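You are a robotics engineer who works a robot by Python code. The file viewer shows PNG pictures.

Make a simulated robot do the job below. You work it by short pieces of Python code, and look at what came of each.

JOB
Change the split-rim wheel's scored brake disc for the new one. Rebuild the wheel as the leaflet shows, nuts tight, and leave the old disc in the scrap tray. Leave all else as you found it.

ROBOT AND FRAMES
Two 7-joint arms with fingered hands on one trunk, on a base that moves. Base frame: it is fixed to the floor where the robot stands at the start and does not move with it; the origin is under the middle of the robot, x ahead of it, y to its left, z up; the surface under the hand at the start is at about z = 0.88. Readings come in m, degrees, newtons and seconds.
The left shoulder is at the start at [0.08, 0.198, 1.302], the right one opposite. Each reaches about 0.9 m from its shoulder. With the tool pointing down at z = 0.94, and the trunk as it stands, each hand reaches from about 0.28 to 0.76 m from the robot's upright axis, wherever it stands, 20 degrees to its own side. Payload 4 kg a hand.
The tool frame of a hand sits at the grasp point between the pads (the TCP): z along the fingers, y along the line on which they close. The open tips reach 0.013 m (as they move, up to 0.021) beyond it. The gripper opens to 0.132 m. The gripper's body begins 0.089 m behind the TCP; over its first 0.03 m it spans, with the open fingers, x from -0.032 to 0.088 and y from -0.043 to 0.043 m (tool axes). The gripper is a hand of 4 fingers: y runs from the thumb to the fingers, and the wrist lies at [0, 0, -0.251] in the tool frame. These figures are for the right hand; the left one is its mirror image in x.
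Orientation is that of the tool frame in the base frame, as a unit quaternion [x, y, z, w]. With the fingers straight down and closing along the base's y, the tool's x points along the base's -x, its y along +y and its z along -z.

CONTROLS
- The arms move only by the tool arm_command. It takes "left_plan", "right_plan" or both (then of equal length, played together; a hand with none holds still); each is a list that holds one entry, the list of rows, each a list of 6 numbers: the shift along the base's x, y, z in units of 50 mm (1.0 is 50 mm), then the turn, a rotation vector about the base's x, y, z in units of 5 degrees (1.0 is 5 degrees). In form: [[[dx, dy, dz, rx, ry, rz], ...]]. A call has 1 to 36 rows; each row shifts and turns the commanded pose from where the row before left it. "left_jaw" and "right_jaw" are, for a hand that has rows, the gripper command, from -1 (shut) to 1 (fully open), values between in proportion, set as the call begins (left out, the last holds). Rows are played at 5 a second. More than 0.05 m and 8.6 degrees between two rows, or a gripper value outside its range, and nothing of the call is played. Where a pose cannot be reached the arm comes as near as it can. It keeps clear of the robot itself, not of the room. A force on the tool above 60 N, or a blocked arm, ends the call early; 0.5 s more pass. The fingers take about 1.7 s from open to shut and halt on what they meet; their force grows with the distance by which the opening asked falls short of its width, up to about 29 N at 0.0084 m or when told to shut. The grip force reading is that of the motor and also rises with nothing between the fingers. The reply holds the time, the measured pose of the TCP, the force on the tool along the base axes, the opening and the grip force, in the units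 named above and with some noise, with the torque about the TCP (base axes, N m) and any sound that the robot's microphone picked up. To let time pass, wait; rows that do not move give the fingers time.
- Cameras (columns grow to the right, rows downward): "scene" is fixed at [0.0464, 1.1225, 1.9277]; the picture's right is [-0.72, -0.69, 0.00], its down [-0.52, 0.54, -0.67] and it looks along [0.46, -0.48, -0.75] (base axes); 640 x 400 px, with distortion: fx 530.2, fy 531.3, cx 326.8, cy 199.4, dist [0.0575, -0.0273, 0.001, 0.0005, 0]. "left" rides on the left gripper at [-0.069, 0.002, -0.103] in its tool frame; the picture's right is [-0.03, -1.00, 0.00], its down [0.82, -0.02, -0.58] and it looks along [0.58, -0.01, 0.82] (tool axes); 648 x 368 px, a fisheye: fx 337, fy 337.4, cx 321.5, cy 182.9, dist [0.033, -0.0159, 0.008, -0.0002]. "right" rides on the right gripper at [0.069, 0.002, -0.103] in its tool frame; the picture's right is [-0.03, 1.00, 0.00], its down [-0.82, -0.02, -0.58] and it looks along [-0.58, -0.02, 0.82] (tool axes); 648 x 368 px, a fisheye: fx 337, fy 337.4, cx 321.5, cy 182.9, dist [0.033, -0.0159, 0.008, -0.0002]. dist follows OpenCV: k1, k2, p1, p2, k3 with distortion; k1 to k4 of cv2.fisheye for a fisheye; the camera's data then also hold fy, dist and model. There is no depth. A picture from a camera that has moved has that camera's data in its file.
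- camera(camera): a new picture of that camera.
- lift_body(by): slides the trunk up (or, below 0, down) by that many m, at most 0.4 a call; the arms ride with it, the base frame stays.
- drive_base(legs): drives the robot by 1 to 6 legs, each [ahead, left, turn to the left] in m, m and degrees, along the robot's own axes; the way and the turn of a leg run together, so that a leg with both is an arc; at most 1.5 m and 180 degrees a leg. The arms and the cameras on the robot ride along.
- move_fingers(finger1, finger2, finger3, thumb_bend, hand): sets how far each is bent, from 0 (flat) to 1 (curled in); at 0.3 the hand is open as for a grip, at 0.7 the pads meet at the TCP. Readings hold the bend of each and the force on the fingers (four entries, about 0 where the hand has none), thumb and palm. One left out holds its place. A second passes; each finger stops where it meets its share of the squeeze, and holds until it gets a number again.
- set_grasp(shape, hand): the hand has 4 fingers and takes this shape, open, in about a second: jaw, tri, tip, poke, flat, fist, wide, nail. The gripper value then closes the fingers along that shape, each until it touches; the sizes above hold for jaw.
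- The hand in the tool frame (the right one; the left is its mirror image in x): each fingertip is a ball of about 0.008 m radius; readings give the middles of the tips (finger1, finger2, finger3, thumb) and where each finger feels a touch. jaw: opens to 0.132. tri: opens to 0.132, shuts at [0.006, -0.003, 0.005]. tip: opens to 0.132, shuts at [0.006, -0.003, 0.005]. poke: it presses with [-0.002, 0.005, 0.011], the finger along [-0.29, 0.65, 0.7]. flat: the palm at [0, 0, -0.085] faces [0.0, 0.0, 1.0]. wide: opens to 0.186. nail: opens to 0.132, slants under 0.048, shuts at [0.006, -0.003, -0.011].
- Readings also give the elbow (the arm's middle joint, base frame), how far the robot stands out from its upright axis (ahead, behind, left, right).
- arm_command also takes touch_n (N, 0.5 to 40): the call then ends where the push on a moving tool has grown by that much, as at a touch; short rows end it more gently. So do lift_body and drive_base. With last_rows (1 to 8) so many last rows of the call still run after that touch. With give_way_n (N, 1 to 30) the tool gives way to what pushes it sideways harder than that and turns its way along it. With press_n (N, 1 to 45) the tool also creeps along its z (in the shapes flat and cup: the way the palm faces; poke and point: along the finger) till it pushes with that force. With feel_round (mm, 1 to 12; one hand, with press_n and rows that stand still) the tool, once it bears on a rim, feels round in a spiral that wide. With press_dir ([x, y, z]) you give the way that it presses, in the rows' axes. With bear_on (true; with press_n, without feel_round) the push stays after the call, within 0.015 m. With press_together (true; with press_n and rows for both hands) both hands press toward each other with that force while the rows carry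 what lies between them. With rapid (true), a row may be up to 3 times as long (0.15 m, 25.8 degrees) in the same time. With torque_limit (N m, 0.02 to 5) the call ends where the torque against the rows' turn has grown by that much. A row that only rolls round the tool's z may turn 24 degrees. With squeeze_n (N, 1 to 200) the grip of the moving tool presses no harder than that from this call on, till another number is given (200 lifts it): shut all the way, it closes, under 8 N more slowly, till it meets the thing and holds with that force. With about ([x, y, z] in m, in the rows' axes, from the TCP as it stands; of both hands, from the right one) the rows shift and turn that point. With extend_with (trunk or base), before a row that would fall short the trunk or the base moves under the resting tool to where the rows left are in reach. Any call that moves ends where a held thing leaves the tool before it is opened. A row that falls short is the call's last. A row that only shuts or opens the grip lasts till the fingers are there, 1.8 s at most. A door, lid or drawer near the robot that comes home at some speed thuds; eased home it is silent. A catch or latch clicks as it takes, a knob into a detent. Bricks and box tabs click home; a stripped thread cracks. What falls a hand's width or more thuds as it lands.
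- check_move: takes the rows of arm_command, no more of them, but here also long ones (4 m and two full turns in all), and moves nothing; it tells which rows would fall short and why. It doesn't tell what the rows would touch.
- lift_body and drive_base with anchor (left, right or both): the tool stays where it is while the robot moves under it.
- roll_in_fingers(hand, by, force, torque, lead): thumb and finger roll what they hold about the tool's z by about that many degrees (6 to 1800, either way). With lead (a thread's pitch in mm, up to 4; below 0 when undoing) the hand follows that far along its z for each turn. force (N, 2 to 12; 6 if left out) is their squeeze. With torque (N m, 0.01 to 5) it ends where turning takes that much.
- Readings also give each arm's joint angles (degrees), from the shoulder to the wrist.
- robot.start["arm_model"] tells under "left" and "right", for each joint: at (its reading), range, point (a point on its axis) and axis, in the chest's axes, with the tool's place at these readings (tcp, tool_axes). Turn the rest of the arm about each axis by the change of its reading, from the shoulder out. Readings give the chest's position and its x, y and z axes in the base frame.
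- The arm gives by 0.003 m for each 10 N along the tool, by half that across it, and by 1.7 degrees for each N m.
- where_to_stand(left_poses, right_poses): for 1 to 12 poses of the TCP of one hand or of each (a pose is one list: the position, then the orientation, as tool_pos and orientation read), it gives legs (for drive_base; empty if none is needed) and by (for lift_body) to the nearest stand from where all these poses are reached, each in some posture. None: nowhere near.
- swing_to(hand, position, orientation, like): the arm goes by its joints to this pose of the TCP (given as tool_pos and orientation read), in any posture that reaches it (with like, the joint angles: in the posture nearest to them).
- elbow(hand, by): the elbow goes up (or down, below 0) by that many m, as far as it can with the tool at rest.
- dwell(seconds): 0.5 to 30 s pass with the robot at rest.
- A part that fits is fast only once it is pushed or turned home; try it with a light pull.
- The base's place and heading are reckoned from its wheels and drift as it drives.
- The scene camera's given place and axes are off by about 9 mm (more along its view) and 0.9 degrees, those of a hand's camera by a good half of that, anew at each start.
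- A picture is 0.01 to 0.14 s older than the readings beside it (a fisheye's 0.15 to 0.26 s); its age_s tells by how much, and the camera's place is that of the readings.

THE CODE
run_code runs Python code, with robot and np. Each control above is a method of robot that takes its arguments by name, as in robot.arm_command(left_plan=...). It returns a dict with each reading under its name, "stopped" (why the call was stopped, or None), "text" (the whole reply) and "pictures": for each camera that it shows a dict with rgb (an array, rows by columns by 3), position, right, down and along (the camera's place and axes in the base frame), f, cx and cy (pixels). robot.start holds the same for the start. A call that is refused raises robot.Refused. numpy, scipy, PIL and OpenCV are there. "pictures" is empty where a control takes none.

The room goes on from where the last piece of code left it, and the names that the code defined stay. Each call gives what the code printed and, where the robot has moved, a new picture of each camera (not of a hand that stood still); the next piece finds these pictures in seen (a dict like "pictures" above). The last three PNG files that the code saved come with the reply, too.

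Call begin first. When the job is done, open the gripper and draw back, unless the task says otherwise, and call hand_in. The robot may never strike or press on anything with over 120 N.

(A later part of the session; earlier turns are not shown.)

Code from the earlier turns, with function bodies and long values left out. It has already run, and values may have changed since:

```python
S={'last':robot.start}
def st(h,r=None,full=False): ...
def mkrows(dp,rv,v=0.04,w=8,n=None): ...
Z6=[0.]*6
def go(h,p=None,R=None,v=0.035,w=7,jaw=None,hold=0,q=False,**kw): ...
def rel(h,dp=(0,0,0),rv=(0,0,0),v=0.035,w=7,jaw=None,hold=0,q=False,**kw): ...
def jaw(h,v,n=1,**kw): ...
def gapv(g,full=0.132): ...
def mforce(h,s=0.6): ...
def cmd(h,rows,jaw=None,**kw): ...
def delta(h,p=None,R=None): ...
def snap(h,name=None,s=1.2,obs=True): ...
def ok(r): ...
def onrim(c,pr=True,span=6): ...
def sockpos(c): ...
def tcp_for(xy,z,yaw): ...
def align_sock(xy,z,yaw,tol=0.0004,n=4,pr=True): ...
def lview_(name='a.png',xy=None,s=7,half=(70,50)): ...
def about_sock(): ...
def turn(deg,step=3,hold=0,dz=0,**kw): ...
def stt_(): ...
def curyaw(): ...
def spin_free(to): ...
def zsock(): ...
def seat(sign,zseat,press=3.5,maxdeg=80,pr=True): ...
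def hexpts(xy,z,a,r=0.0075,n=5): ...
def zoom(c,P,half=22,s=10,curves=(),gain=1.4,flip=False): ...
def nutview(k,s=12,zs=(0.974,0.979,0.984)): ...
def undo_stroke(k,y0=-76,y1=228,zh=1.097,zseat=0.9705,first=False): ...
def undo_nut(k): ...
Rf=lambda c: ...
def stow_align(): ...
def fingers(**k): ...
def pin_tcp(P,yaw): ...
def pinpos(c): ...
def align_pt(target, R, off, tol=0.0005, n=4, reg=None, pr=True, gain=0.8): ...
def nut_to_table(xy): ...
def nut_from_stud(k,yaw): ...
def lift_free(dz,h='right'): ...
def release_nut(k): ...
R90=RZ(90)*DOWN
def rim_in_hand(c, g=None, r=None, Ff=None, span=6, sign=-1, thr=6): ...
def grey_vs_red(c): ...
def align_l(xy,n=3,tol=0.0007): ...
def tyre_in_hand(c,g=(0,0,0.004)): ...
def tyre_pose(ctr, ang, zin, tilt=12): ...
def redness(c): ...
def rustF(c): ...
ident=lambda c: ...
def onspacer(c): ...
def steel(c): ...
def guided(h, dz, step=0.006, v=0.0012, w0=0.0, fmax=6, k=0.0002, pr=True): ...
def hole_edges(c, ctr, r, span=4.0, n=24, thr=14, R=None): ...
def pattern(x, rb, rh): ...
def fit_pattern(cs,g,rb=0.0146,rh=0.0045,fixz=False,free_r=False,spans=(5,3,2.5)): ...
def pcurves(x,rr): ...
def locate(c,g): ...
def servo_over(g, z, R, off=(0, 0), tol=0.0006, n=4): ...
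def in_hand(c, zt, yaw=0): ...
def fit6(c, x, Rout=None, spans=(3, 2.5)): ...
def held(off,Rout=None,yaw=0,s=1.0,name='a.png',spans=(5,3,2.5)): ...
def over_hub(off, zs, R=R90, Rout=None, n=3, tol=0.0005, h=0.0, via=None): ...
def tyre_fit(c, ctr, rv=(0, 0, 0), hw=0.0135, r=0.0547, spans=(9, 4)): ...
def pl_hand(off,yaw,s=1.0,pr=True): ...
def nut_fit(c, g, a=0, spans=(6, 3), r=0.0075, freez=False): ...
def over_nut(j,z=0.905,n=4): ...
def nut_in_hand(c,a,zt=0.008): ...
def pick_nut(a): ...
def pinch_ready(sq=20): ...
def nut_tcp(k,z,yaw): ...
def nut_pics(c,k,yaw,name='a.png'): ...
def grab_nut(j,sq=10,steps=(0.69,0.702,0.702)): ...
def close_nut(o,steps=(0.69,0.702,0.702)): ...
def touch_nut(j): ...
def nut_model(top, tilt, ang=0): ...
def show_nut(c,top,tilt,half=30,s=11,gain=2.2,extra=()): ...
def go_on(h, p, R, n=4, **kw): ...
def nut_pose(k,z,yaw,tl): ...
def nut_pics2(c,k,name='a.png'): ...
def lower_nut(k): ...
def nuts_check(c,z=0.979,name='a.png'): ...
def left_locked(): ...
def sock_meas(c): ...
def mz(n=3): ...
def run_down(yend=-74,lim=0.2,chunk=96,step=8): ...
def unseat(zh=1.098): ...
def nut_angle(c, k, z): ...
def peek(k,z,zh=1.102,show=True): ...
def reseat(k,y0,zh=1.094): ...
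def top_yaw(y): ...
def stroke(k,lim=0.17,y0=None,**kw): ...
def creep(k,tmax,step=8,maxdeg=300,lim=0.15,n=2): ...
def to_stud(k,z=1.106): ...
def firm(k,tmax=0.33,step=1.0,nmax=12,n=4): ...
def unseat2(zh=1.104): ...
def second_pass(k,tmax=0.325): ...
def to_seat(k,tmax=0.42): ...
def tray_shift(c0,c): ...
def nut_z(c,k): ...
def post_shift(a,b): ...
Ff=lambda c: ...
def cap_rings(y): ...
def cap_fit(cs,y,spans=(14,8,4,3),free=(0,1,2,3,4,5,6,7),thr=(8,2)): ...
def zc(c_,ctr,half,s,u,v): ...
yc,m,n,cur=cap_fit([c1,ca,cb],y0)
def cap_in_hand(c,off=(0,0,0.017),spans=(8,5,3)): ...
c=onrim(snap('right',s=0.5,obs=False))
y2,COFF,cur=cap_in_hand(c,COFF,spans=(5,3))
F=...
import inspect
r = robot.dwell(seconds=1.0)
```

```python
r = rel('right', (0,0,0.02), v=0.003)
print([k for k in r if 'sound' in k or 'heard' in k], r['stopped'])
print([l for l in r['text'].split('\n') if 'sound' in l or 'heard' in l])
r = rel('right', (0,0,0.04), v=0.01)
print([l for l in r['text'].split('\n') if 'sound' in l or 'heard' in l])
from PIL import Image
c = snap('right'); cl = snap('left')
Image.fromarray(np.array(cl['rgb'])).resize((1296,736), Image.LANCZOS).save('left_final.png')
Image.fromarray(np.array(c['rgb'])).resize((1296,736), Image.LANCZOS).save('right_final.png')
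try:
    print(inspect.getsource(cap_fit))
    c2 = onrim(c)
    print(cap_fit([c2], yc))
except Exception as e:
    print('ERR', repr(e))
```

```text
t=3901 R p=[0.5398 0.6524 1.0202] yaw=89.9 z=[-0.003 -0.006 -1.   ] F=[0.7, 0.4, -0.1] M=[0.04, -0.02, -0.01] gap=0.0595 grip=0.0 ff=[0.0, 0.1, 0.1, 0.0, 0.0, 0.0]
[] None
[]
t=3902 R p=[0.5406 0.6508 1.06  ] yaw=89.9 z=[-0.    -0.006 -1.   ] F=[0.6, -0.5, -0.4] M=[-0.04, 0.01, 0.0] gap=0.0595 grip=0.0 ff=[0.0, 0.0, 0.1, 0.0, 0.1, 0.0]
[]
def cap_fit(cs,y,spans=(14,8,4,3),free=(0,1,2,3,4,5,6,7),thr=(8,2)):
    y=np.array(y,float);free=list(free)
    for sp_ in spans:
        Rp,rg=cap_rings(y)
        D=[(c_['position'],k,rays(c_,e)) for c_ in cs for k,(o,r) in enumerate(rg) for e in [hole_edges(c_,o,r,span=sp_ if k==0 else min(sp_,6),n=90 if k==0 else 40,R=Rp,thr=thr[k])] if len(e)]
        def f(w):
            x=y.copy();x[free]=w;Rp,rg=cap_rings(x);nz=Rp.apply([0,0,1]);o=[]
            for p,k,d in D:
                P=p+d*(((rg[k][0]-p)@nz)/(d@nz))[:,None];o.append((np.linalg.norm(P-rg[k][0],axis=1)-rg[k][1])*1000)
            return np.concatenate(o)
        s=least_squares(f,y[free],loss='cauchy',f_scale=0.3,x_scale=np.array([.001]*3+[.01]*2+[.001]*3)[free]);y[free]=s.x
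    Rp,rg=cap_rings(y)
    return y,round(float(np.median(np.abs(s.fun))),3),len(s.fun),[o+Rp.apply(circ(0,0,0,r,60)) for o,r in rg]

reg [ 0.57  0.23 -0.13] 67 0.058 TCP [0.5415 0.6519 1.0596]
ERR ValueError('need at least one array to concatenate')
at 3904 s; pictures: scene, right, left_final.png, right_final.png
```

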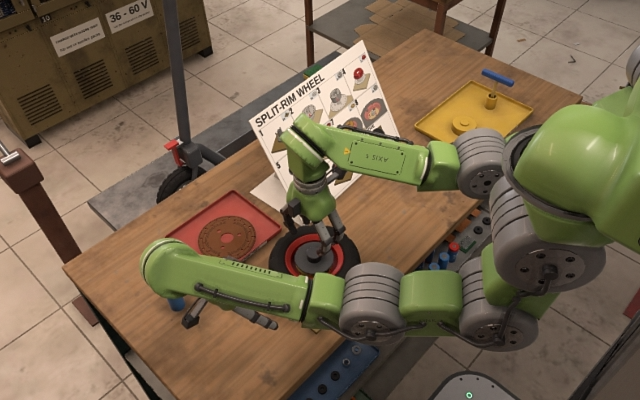

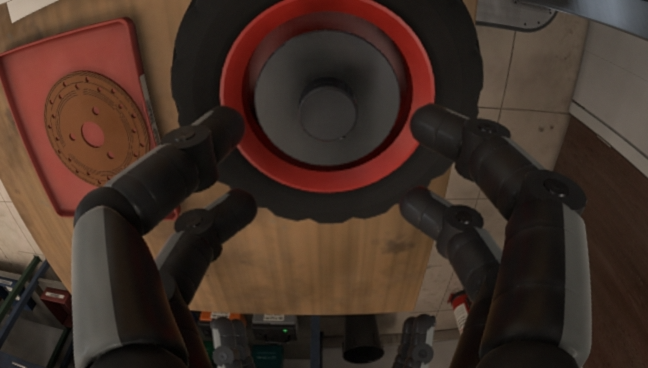

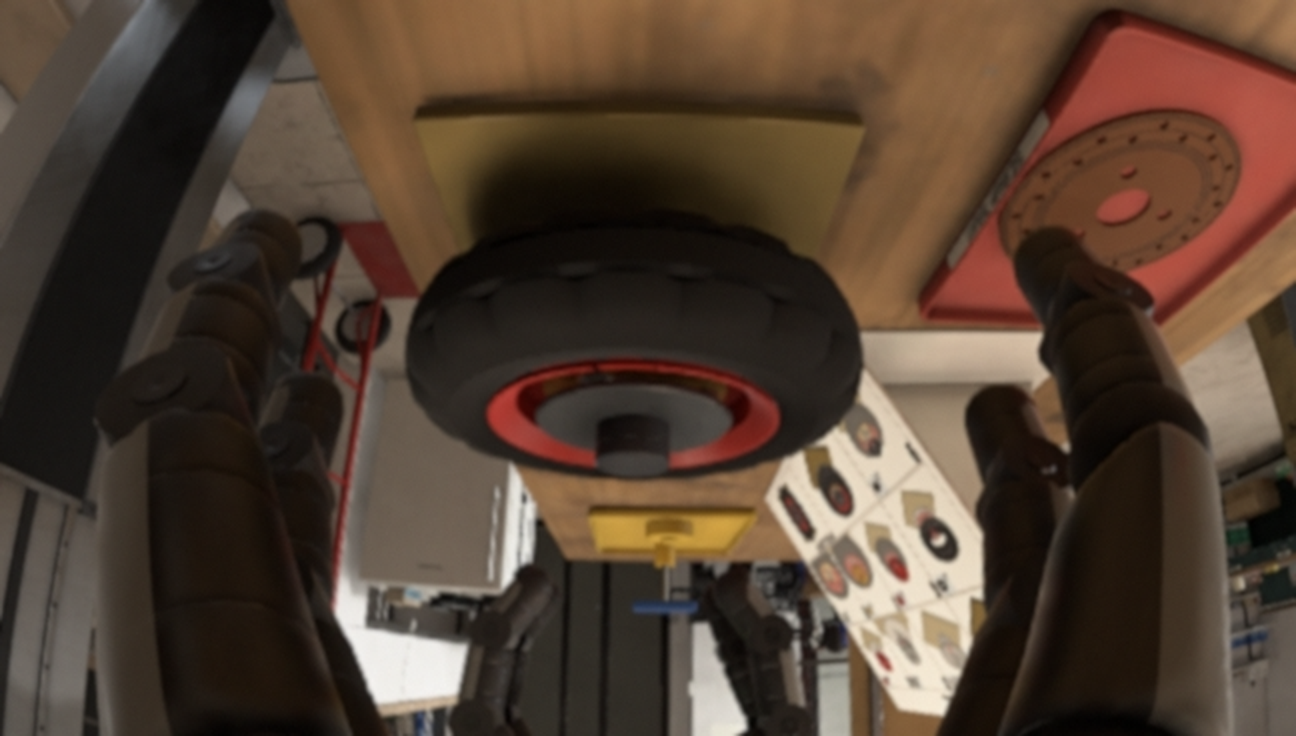

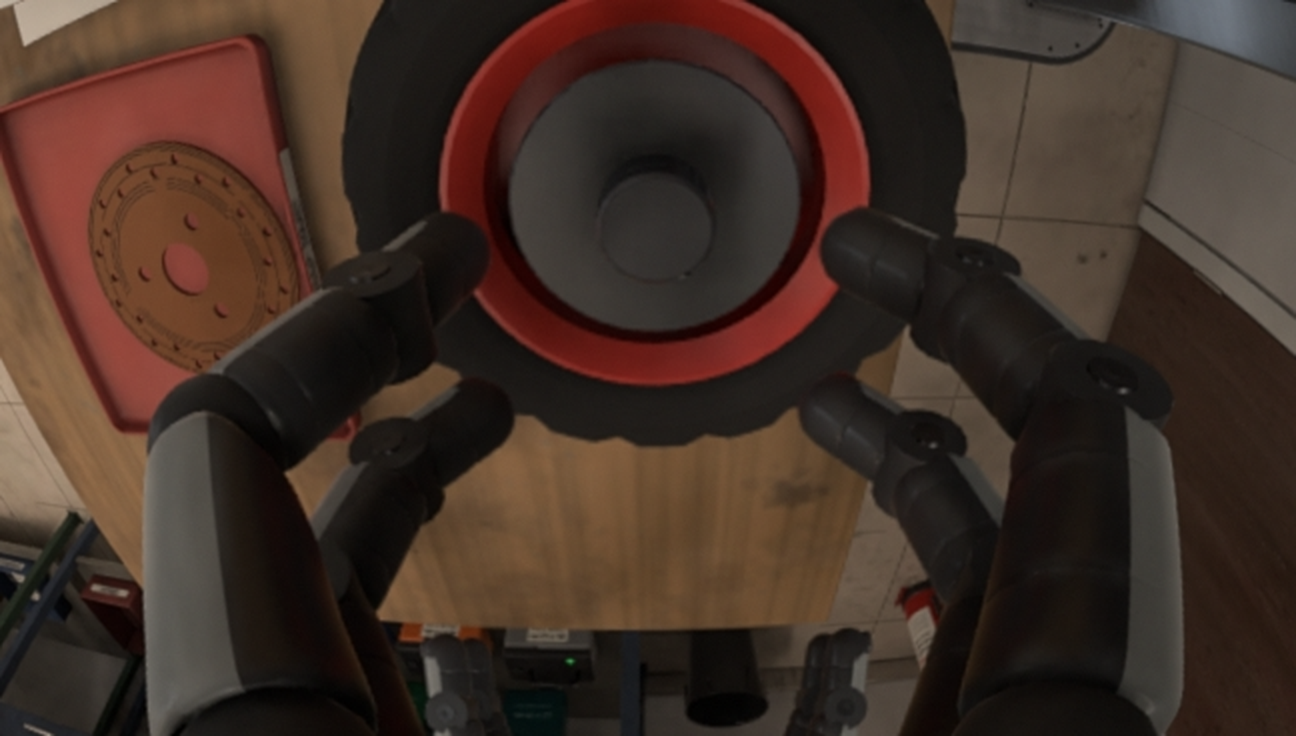

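```python
r = go('right', (0.54,0.65,1.085), R90, v=0.02)
r = go('right', (0.47,0.33,1.085), R90, v=0.025)
r = jaw('right', 1.0, 6); st('right')
r = rel('left', (0,0.03,0.05), v=0.015)
r = go('left', (0.49,0.92,1.09), R90, v=0.02, w=4)
r = robot.dwell(seconds=2.0)
print(r['text'])
s = robot.camera(camera='scene')['pictures']['scene']
Image.fromarray(np.array(s['rgb'])).resize((1600,1000), Image.LANCZOS).save('scene_final.png')
s0 = robot.start['pictures']['scene']
Image.fromarray(np.array(s0['rgb'])).resize((1600,1000), Image.LANCZOS).save('scene_start.png')
```

```text
t=3905 R p=[0.54   0.6496 1.0849] yaw=90.0 z=[ 0.004  0.001 -1.   ] F=[-0.9, -0.1, -0.1] M=[0.01, -0.04, 0.02] gap=0.0595 grip=0.0 ff=[0.1, 0.1, 0.0, 0.1, 0.0, 0.1]
t=3908 R p=[0.47   0.329  1.0845] yaw=90.0 z=[ 0.004  0.001 -1.   ] F=[-0.1, -0.3, 1.0] M=[0.04, 0.0, 0.03] gap=0.0595 grip=0.0 ff=[0.0, 0.0, 0.0, 0.0, 0.1, 0.0]
t=3911 R p=[0.4699 0.3292 1.0846] yaw=90.0 z=[ 0.003  0.    -1.   ] F=[1.0, 0.6, 0.6] M=[0.01, 0.04, 0.01] gap=0.1322 grip=0.1 ff=[0.0, 0.0, 0.0, 0.1, 0.1, 0.1]
t=3913 L p=[0.5464 0.8476 1.0795] yaw=89.9 z=[-0.002 -0.496 -0.868] F=[-0.2, -0.7, 0.2] M=[-0.02, 0.01, 0.02] gap=0.1318 grip=0.0 ff=[0.0, 0.0, 0.0, 0.0, 0.1, 0.0]
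t=3915 L p=[0.4911 0.9191 1.0939] yaw=90.0 z=[ 0. -0. -1.] F=[0.2, 0.5, -0.4] M=[0.02, 0.02, 0.02] gap=0.1318 grip=0.0 ff=[0.0, 0.1, 0.0, 0.1, 0.0, 0.0]
clock: 3917.0
left_tool_pos: [0.4914, 0.9192, 1.0937]
left_orientation: [0.707, -0.707, 0.0, 0.001]
left_wrist_force: [0.0, 0.2, 0.2]
left_mean force: [0.14, -0.03, 0.1]
left_moment: [0.01, 0.01, 0.0]
left_finger_gap: 0.1318
left_grip_force: 0.2
left_shape: jaw
left_bend: [0.29, 0.3, 0.3, 0.3]
left_finger forces: [0.0, 0.1, 0.0, 0.0, 0.0, 0.0]
left_fingertips: [[-0.0182, 0.0737, 0.0056], [0.0179, 0.0737, 0.0051], [0.0179, -0.0741, 0.0046], [-0.02, -0.0737, 0.0054]]
left_joint angles: [37.4, -11.9, 88.8, 36.4, 118.8, 149.3, -98.1]
left_elbow: [0.2533, 0.7404, 1.257]
right_tool_pos: [0.47, 0.329, 1.0841]
right_orientation: [0.707, -0.707, 0.001, -0.001]
right_wrist_force: [0.5, 0.3, 0.0]
right_mean force: [-0.12, 0.12, -0.17]
right_moment: [0.04, -0.01, 0.05]
right_finger_gap: 0.1322
right_grip_force: 0.0
right_shape: jaw
right_bend: [0.3, 0.3, 0.3, 0.3]
right_finger forces: [0.1, 0.0, 0.0, 0.1, 0.0, 0.0]
right_fingertips: [[0.0177, 0.0739, 0.0054], [-0.0174, 0.0741, 0.005], [-0.0184, -0.0738, 0.0051], [0.0187, -0.0737, 0.005]]
right_joint angles: [-11.5, -40.2, 93.9, 63.9, 108.3, 161.2, -60.9]
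right_elbow: [0.1838, 0.2746, 1.2298]
trunk travel left (down, up): [-0.835, 0.005]
robot x, y, heading: [0.0596, 0.464, -0.8]
stands out: [0.508, 0.275, 0.555, 0.281]
chest position: [0.0623, 0.465, 1.4258]
chest axes: [[0.9999, -0.0125, -0.0016], [0.0125, 0.9999, -0.0008], [0.0016, 0.0008, 1.0]]
stops so far: 1
at 3917 s; pictures: scene, right, left, scene_final.png, scene_start.png
```

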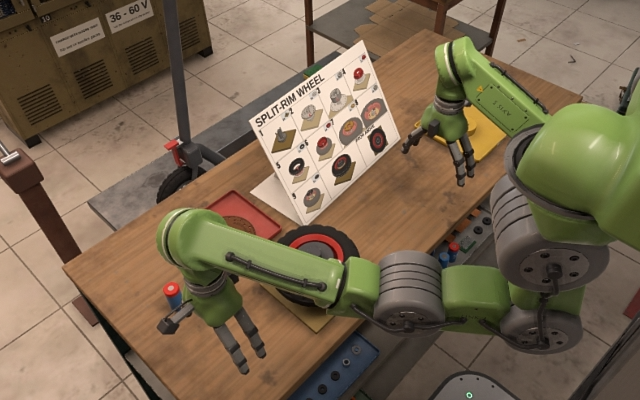

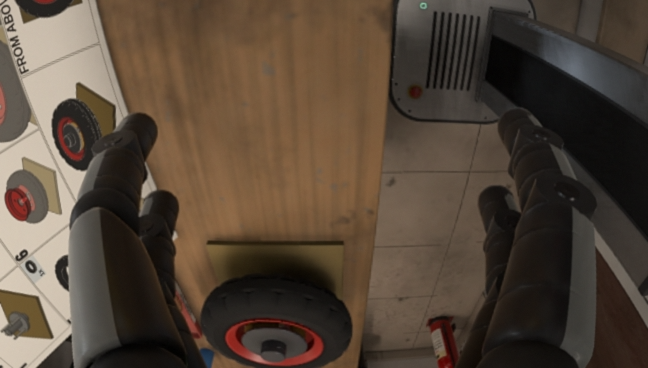

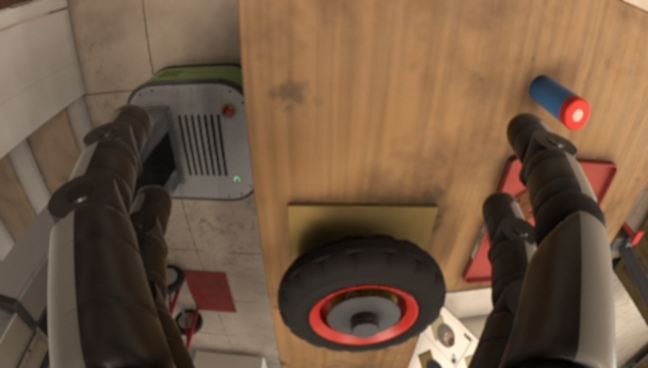

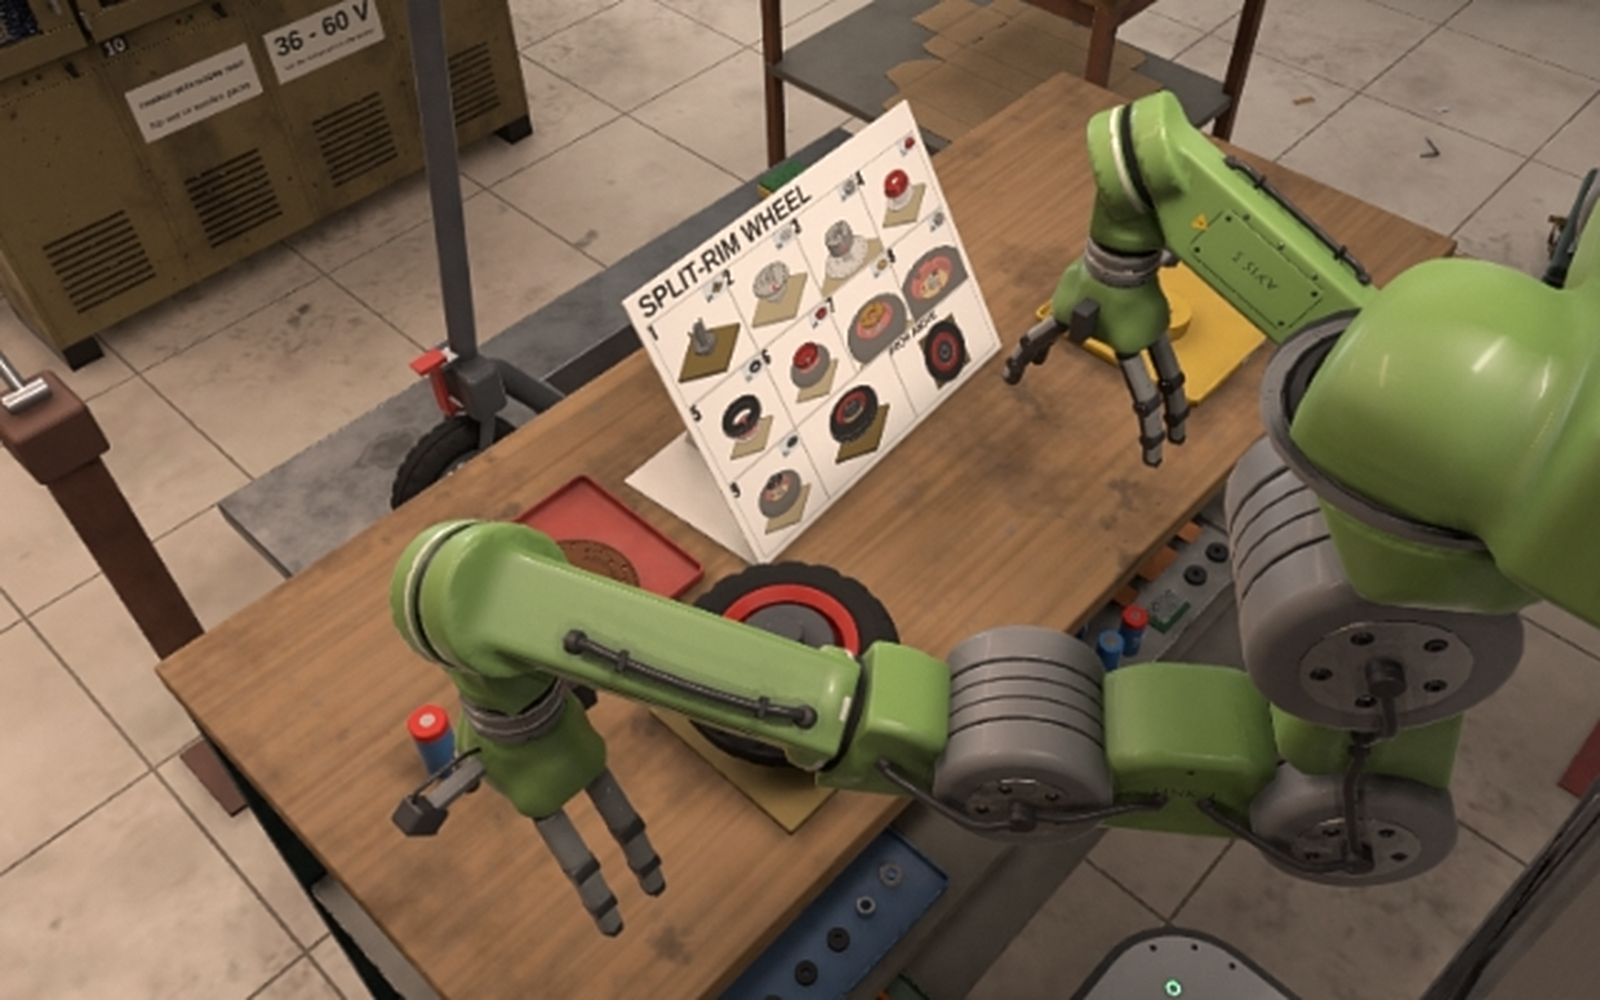

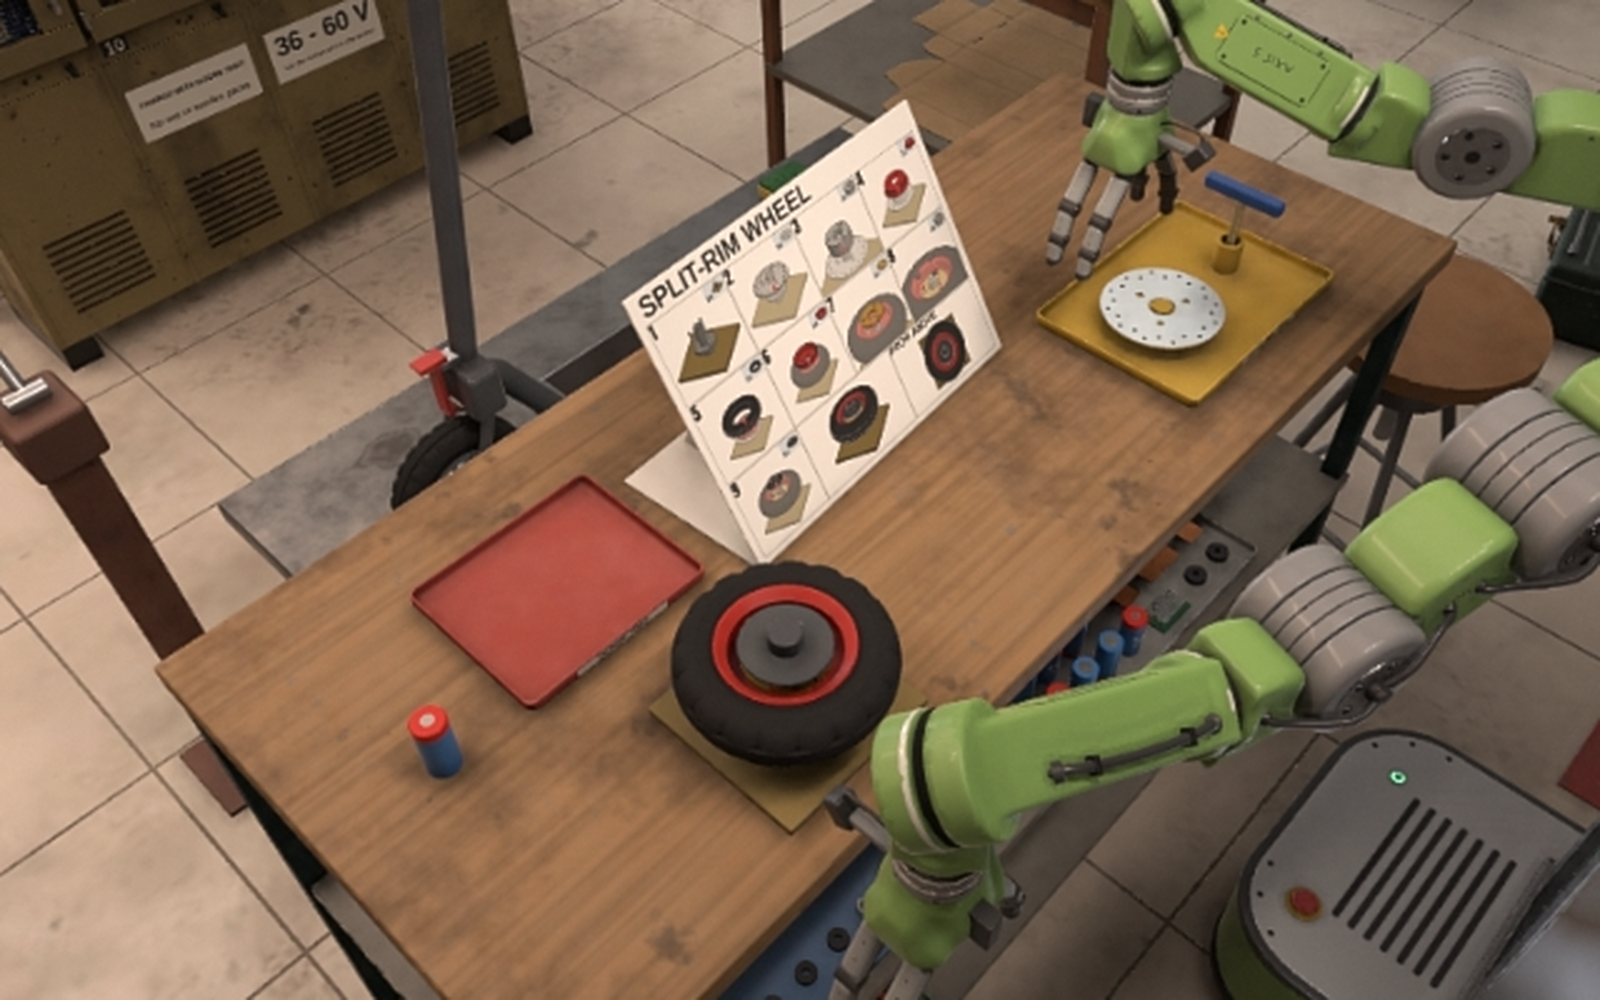

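```python
def chk(h,p):
    dp,rv=delta(h,p,R90)
    rows=mkrows(dp,rv,0.025,7)
    t=robot.check_move(**{h+'_plan':[[list(map(float,x)) for x in rows]]})['text']
    print(h,t[:400]); return t
chk('left',(0.30,1.02,1.09)); chk('right',(0.28,-0.05,1.09))
```

```text
left every row is in reach
left fingertips at the last pose, as now bent (base frame): [[0.226, 1.038, 1.088], [0.226, 1.002, 1.089], [0.374, 1.002, 1.089], [0.374, 1.039, 1.089]]
right right hand would fall short: row 5, 6, 7, 8, 9, 10, 11, 12, 13, 14, 15, 16, 17 (row 5: the arm would meet the robot's body; short by 0.02 m and 0.0 degrees; another posture of the arm reaches the last pose; with extend_with the robot looks for a place from which the rows are in reach)
right fingertips at the last pose, as now bent (base frame): [[0.204, -0.069, 1.085], [0.204, -0.033, 1.085], [0.3
at 3917 s; pictures: scene
```

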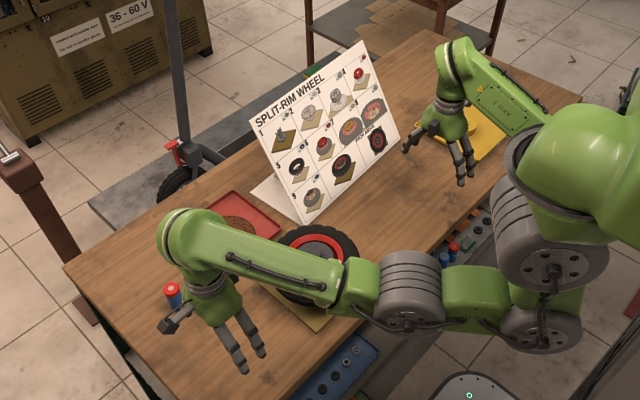

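```python
r = go('left', (0.30,1.02,1.09), R90, v=0.02)
r = robot.dwell(seconds=1.5)
s = robot.camera(camera='scene')['pictures']['scene']
a = np.array(s0['rgb'])[180:340,150:380]; b = np.array(s['rgb'])[180:340,150:380]
Image.fromarray(np.hstack([a,b])).resize((1840,640), Image.LANCZOS).save('cmp.png')
print(r['stopped'], r['left_tool_pos'], r['right_tool_pos'], r['left_mean force'], r['right_mean force'])
```

```text
t=3920 L p=[0.2996 1.0204 1.0947] yaw=90.0 z=[ 0.    -0.003 -1.   ] F=[-0.6, -0.3, 0.4] M=[0.01, -0.01, 0.01] gap=0.1318 grip=0.1 ff=[0.0, 0.0, 0.0, 0.0, 0.1, 0.1]
None [0.3003, 1.0202, 1.0947] [0.47, 0.3292, 1.0841] [-0.05, -0.05, -0.08] [-0.13, -0.17, -0.05]
at 3921 s; pictures: scene, left, cmp.png
```

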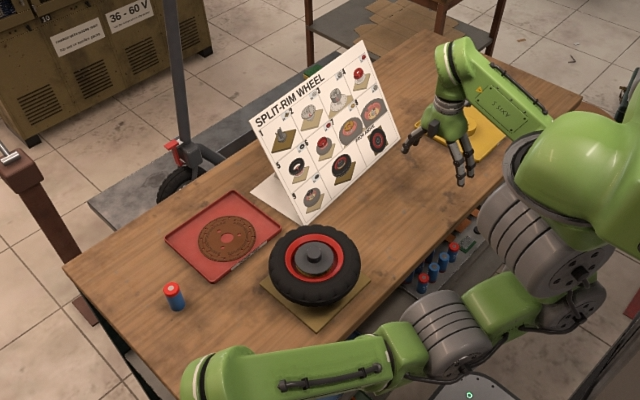

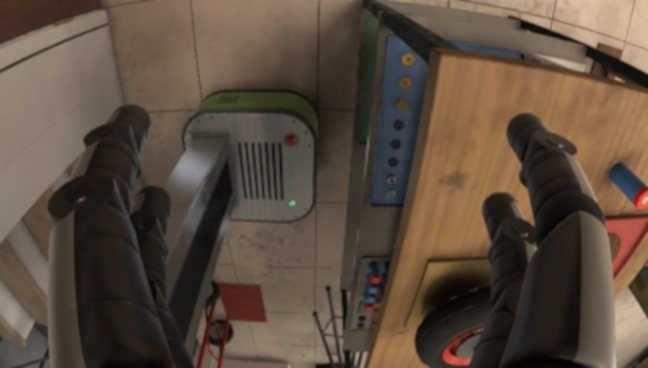

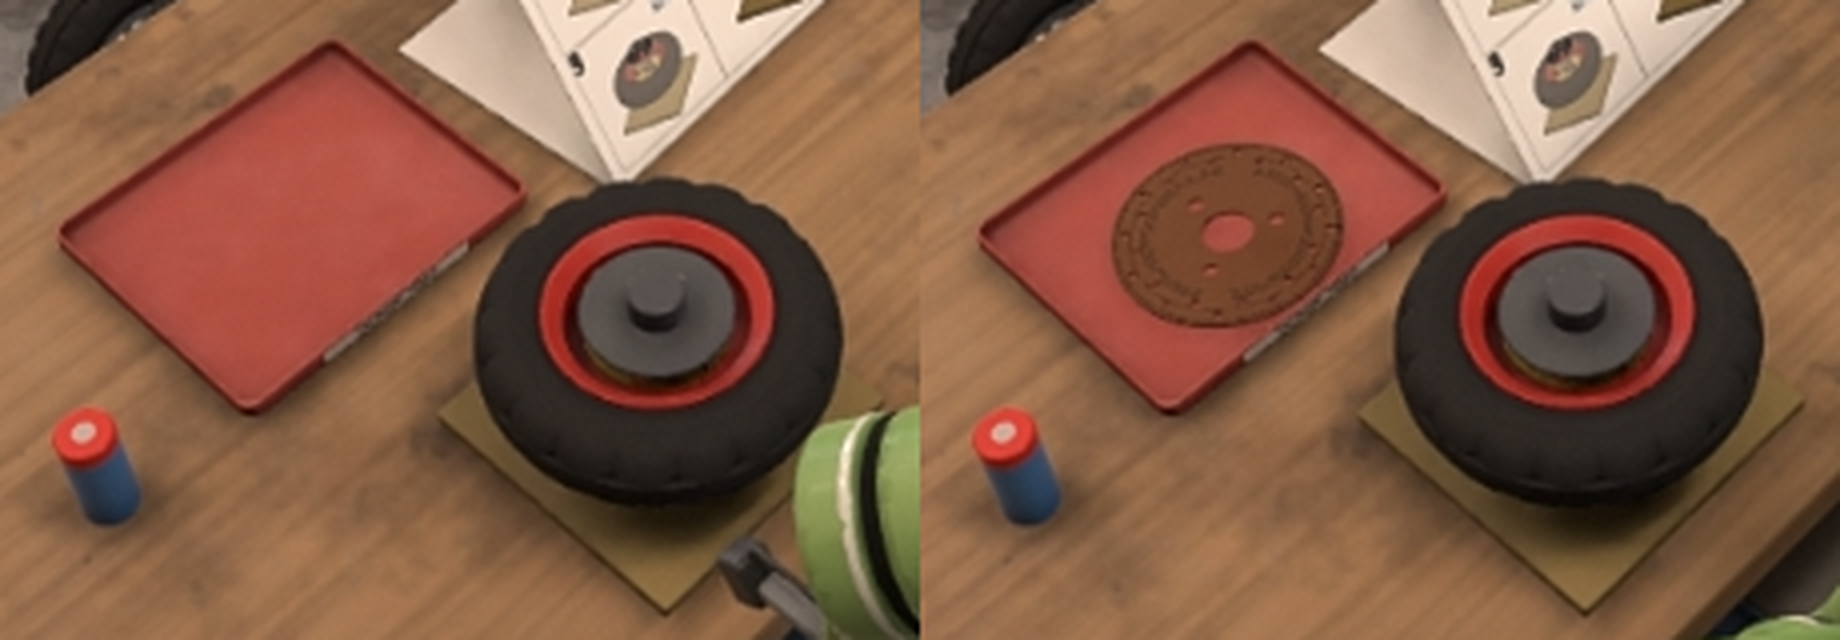

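Request:
hand_in()

```text
Handed in.
```

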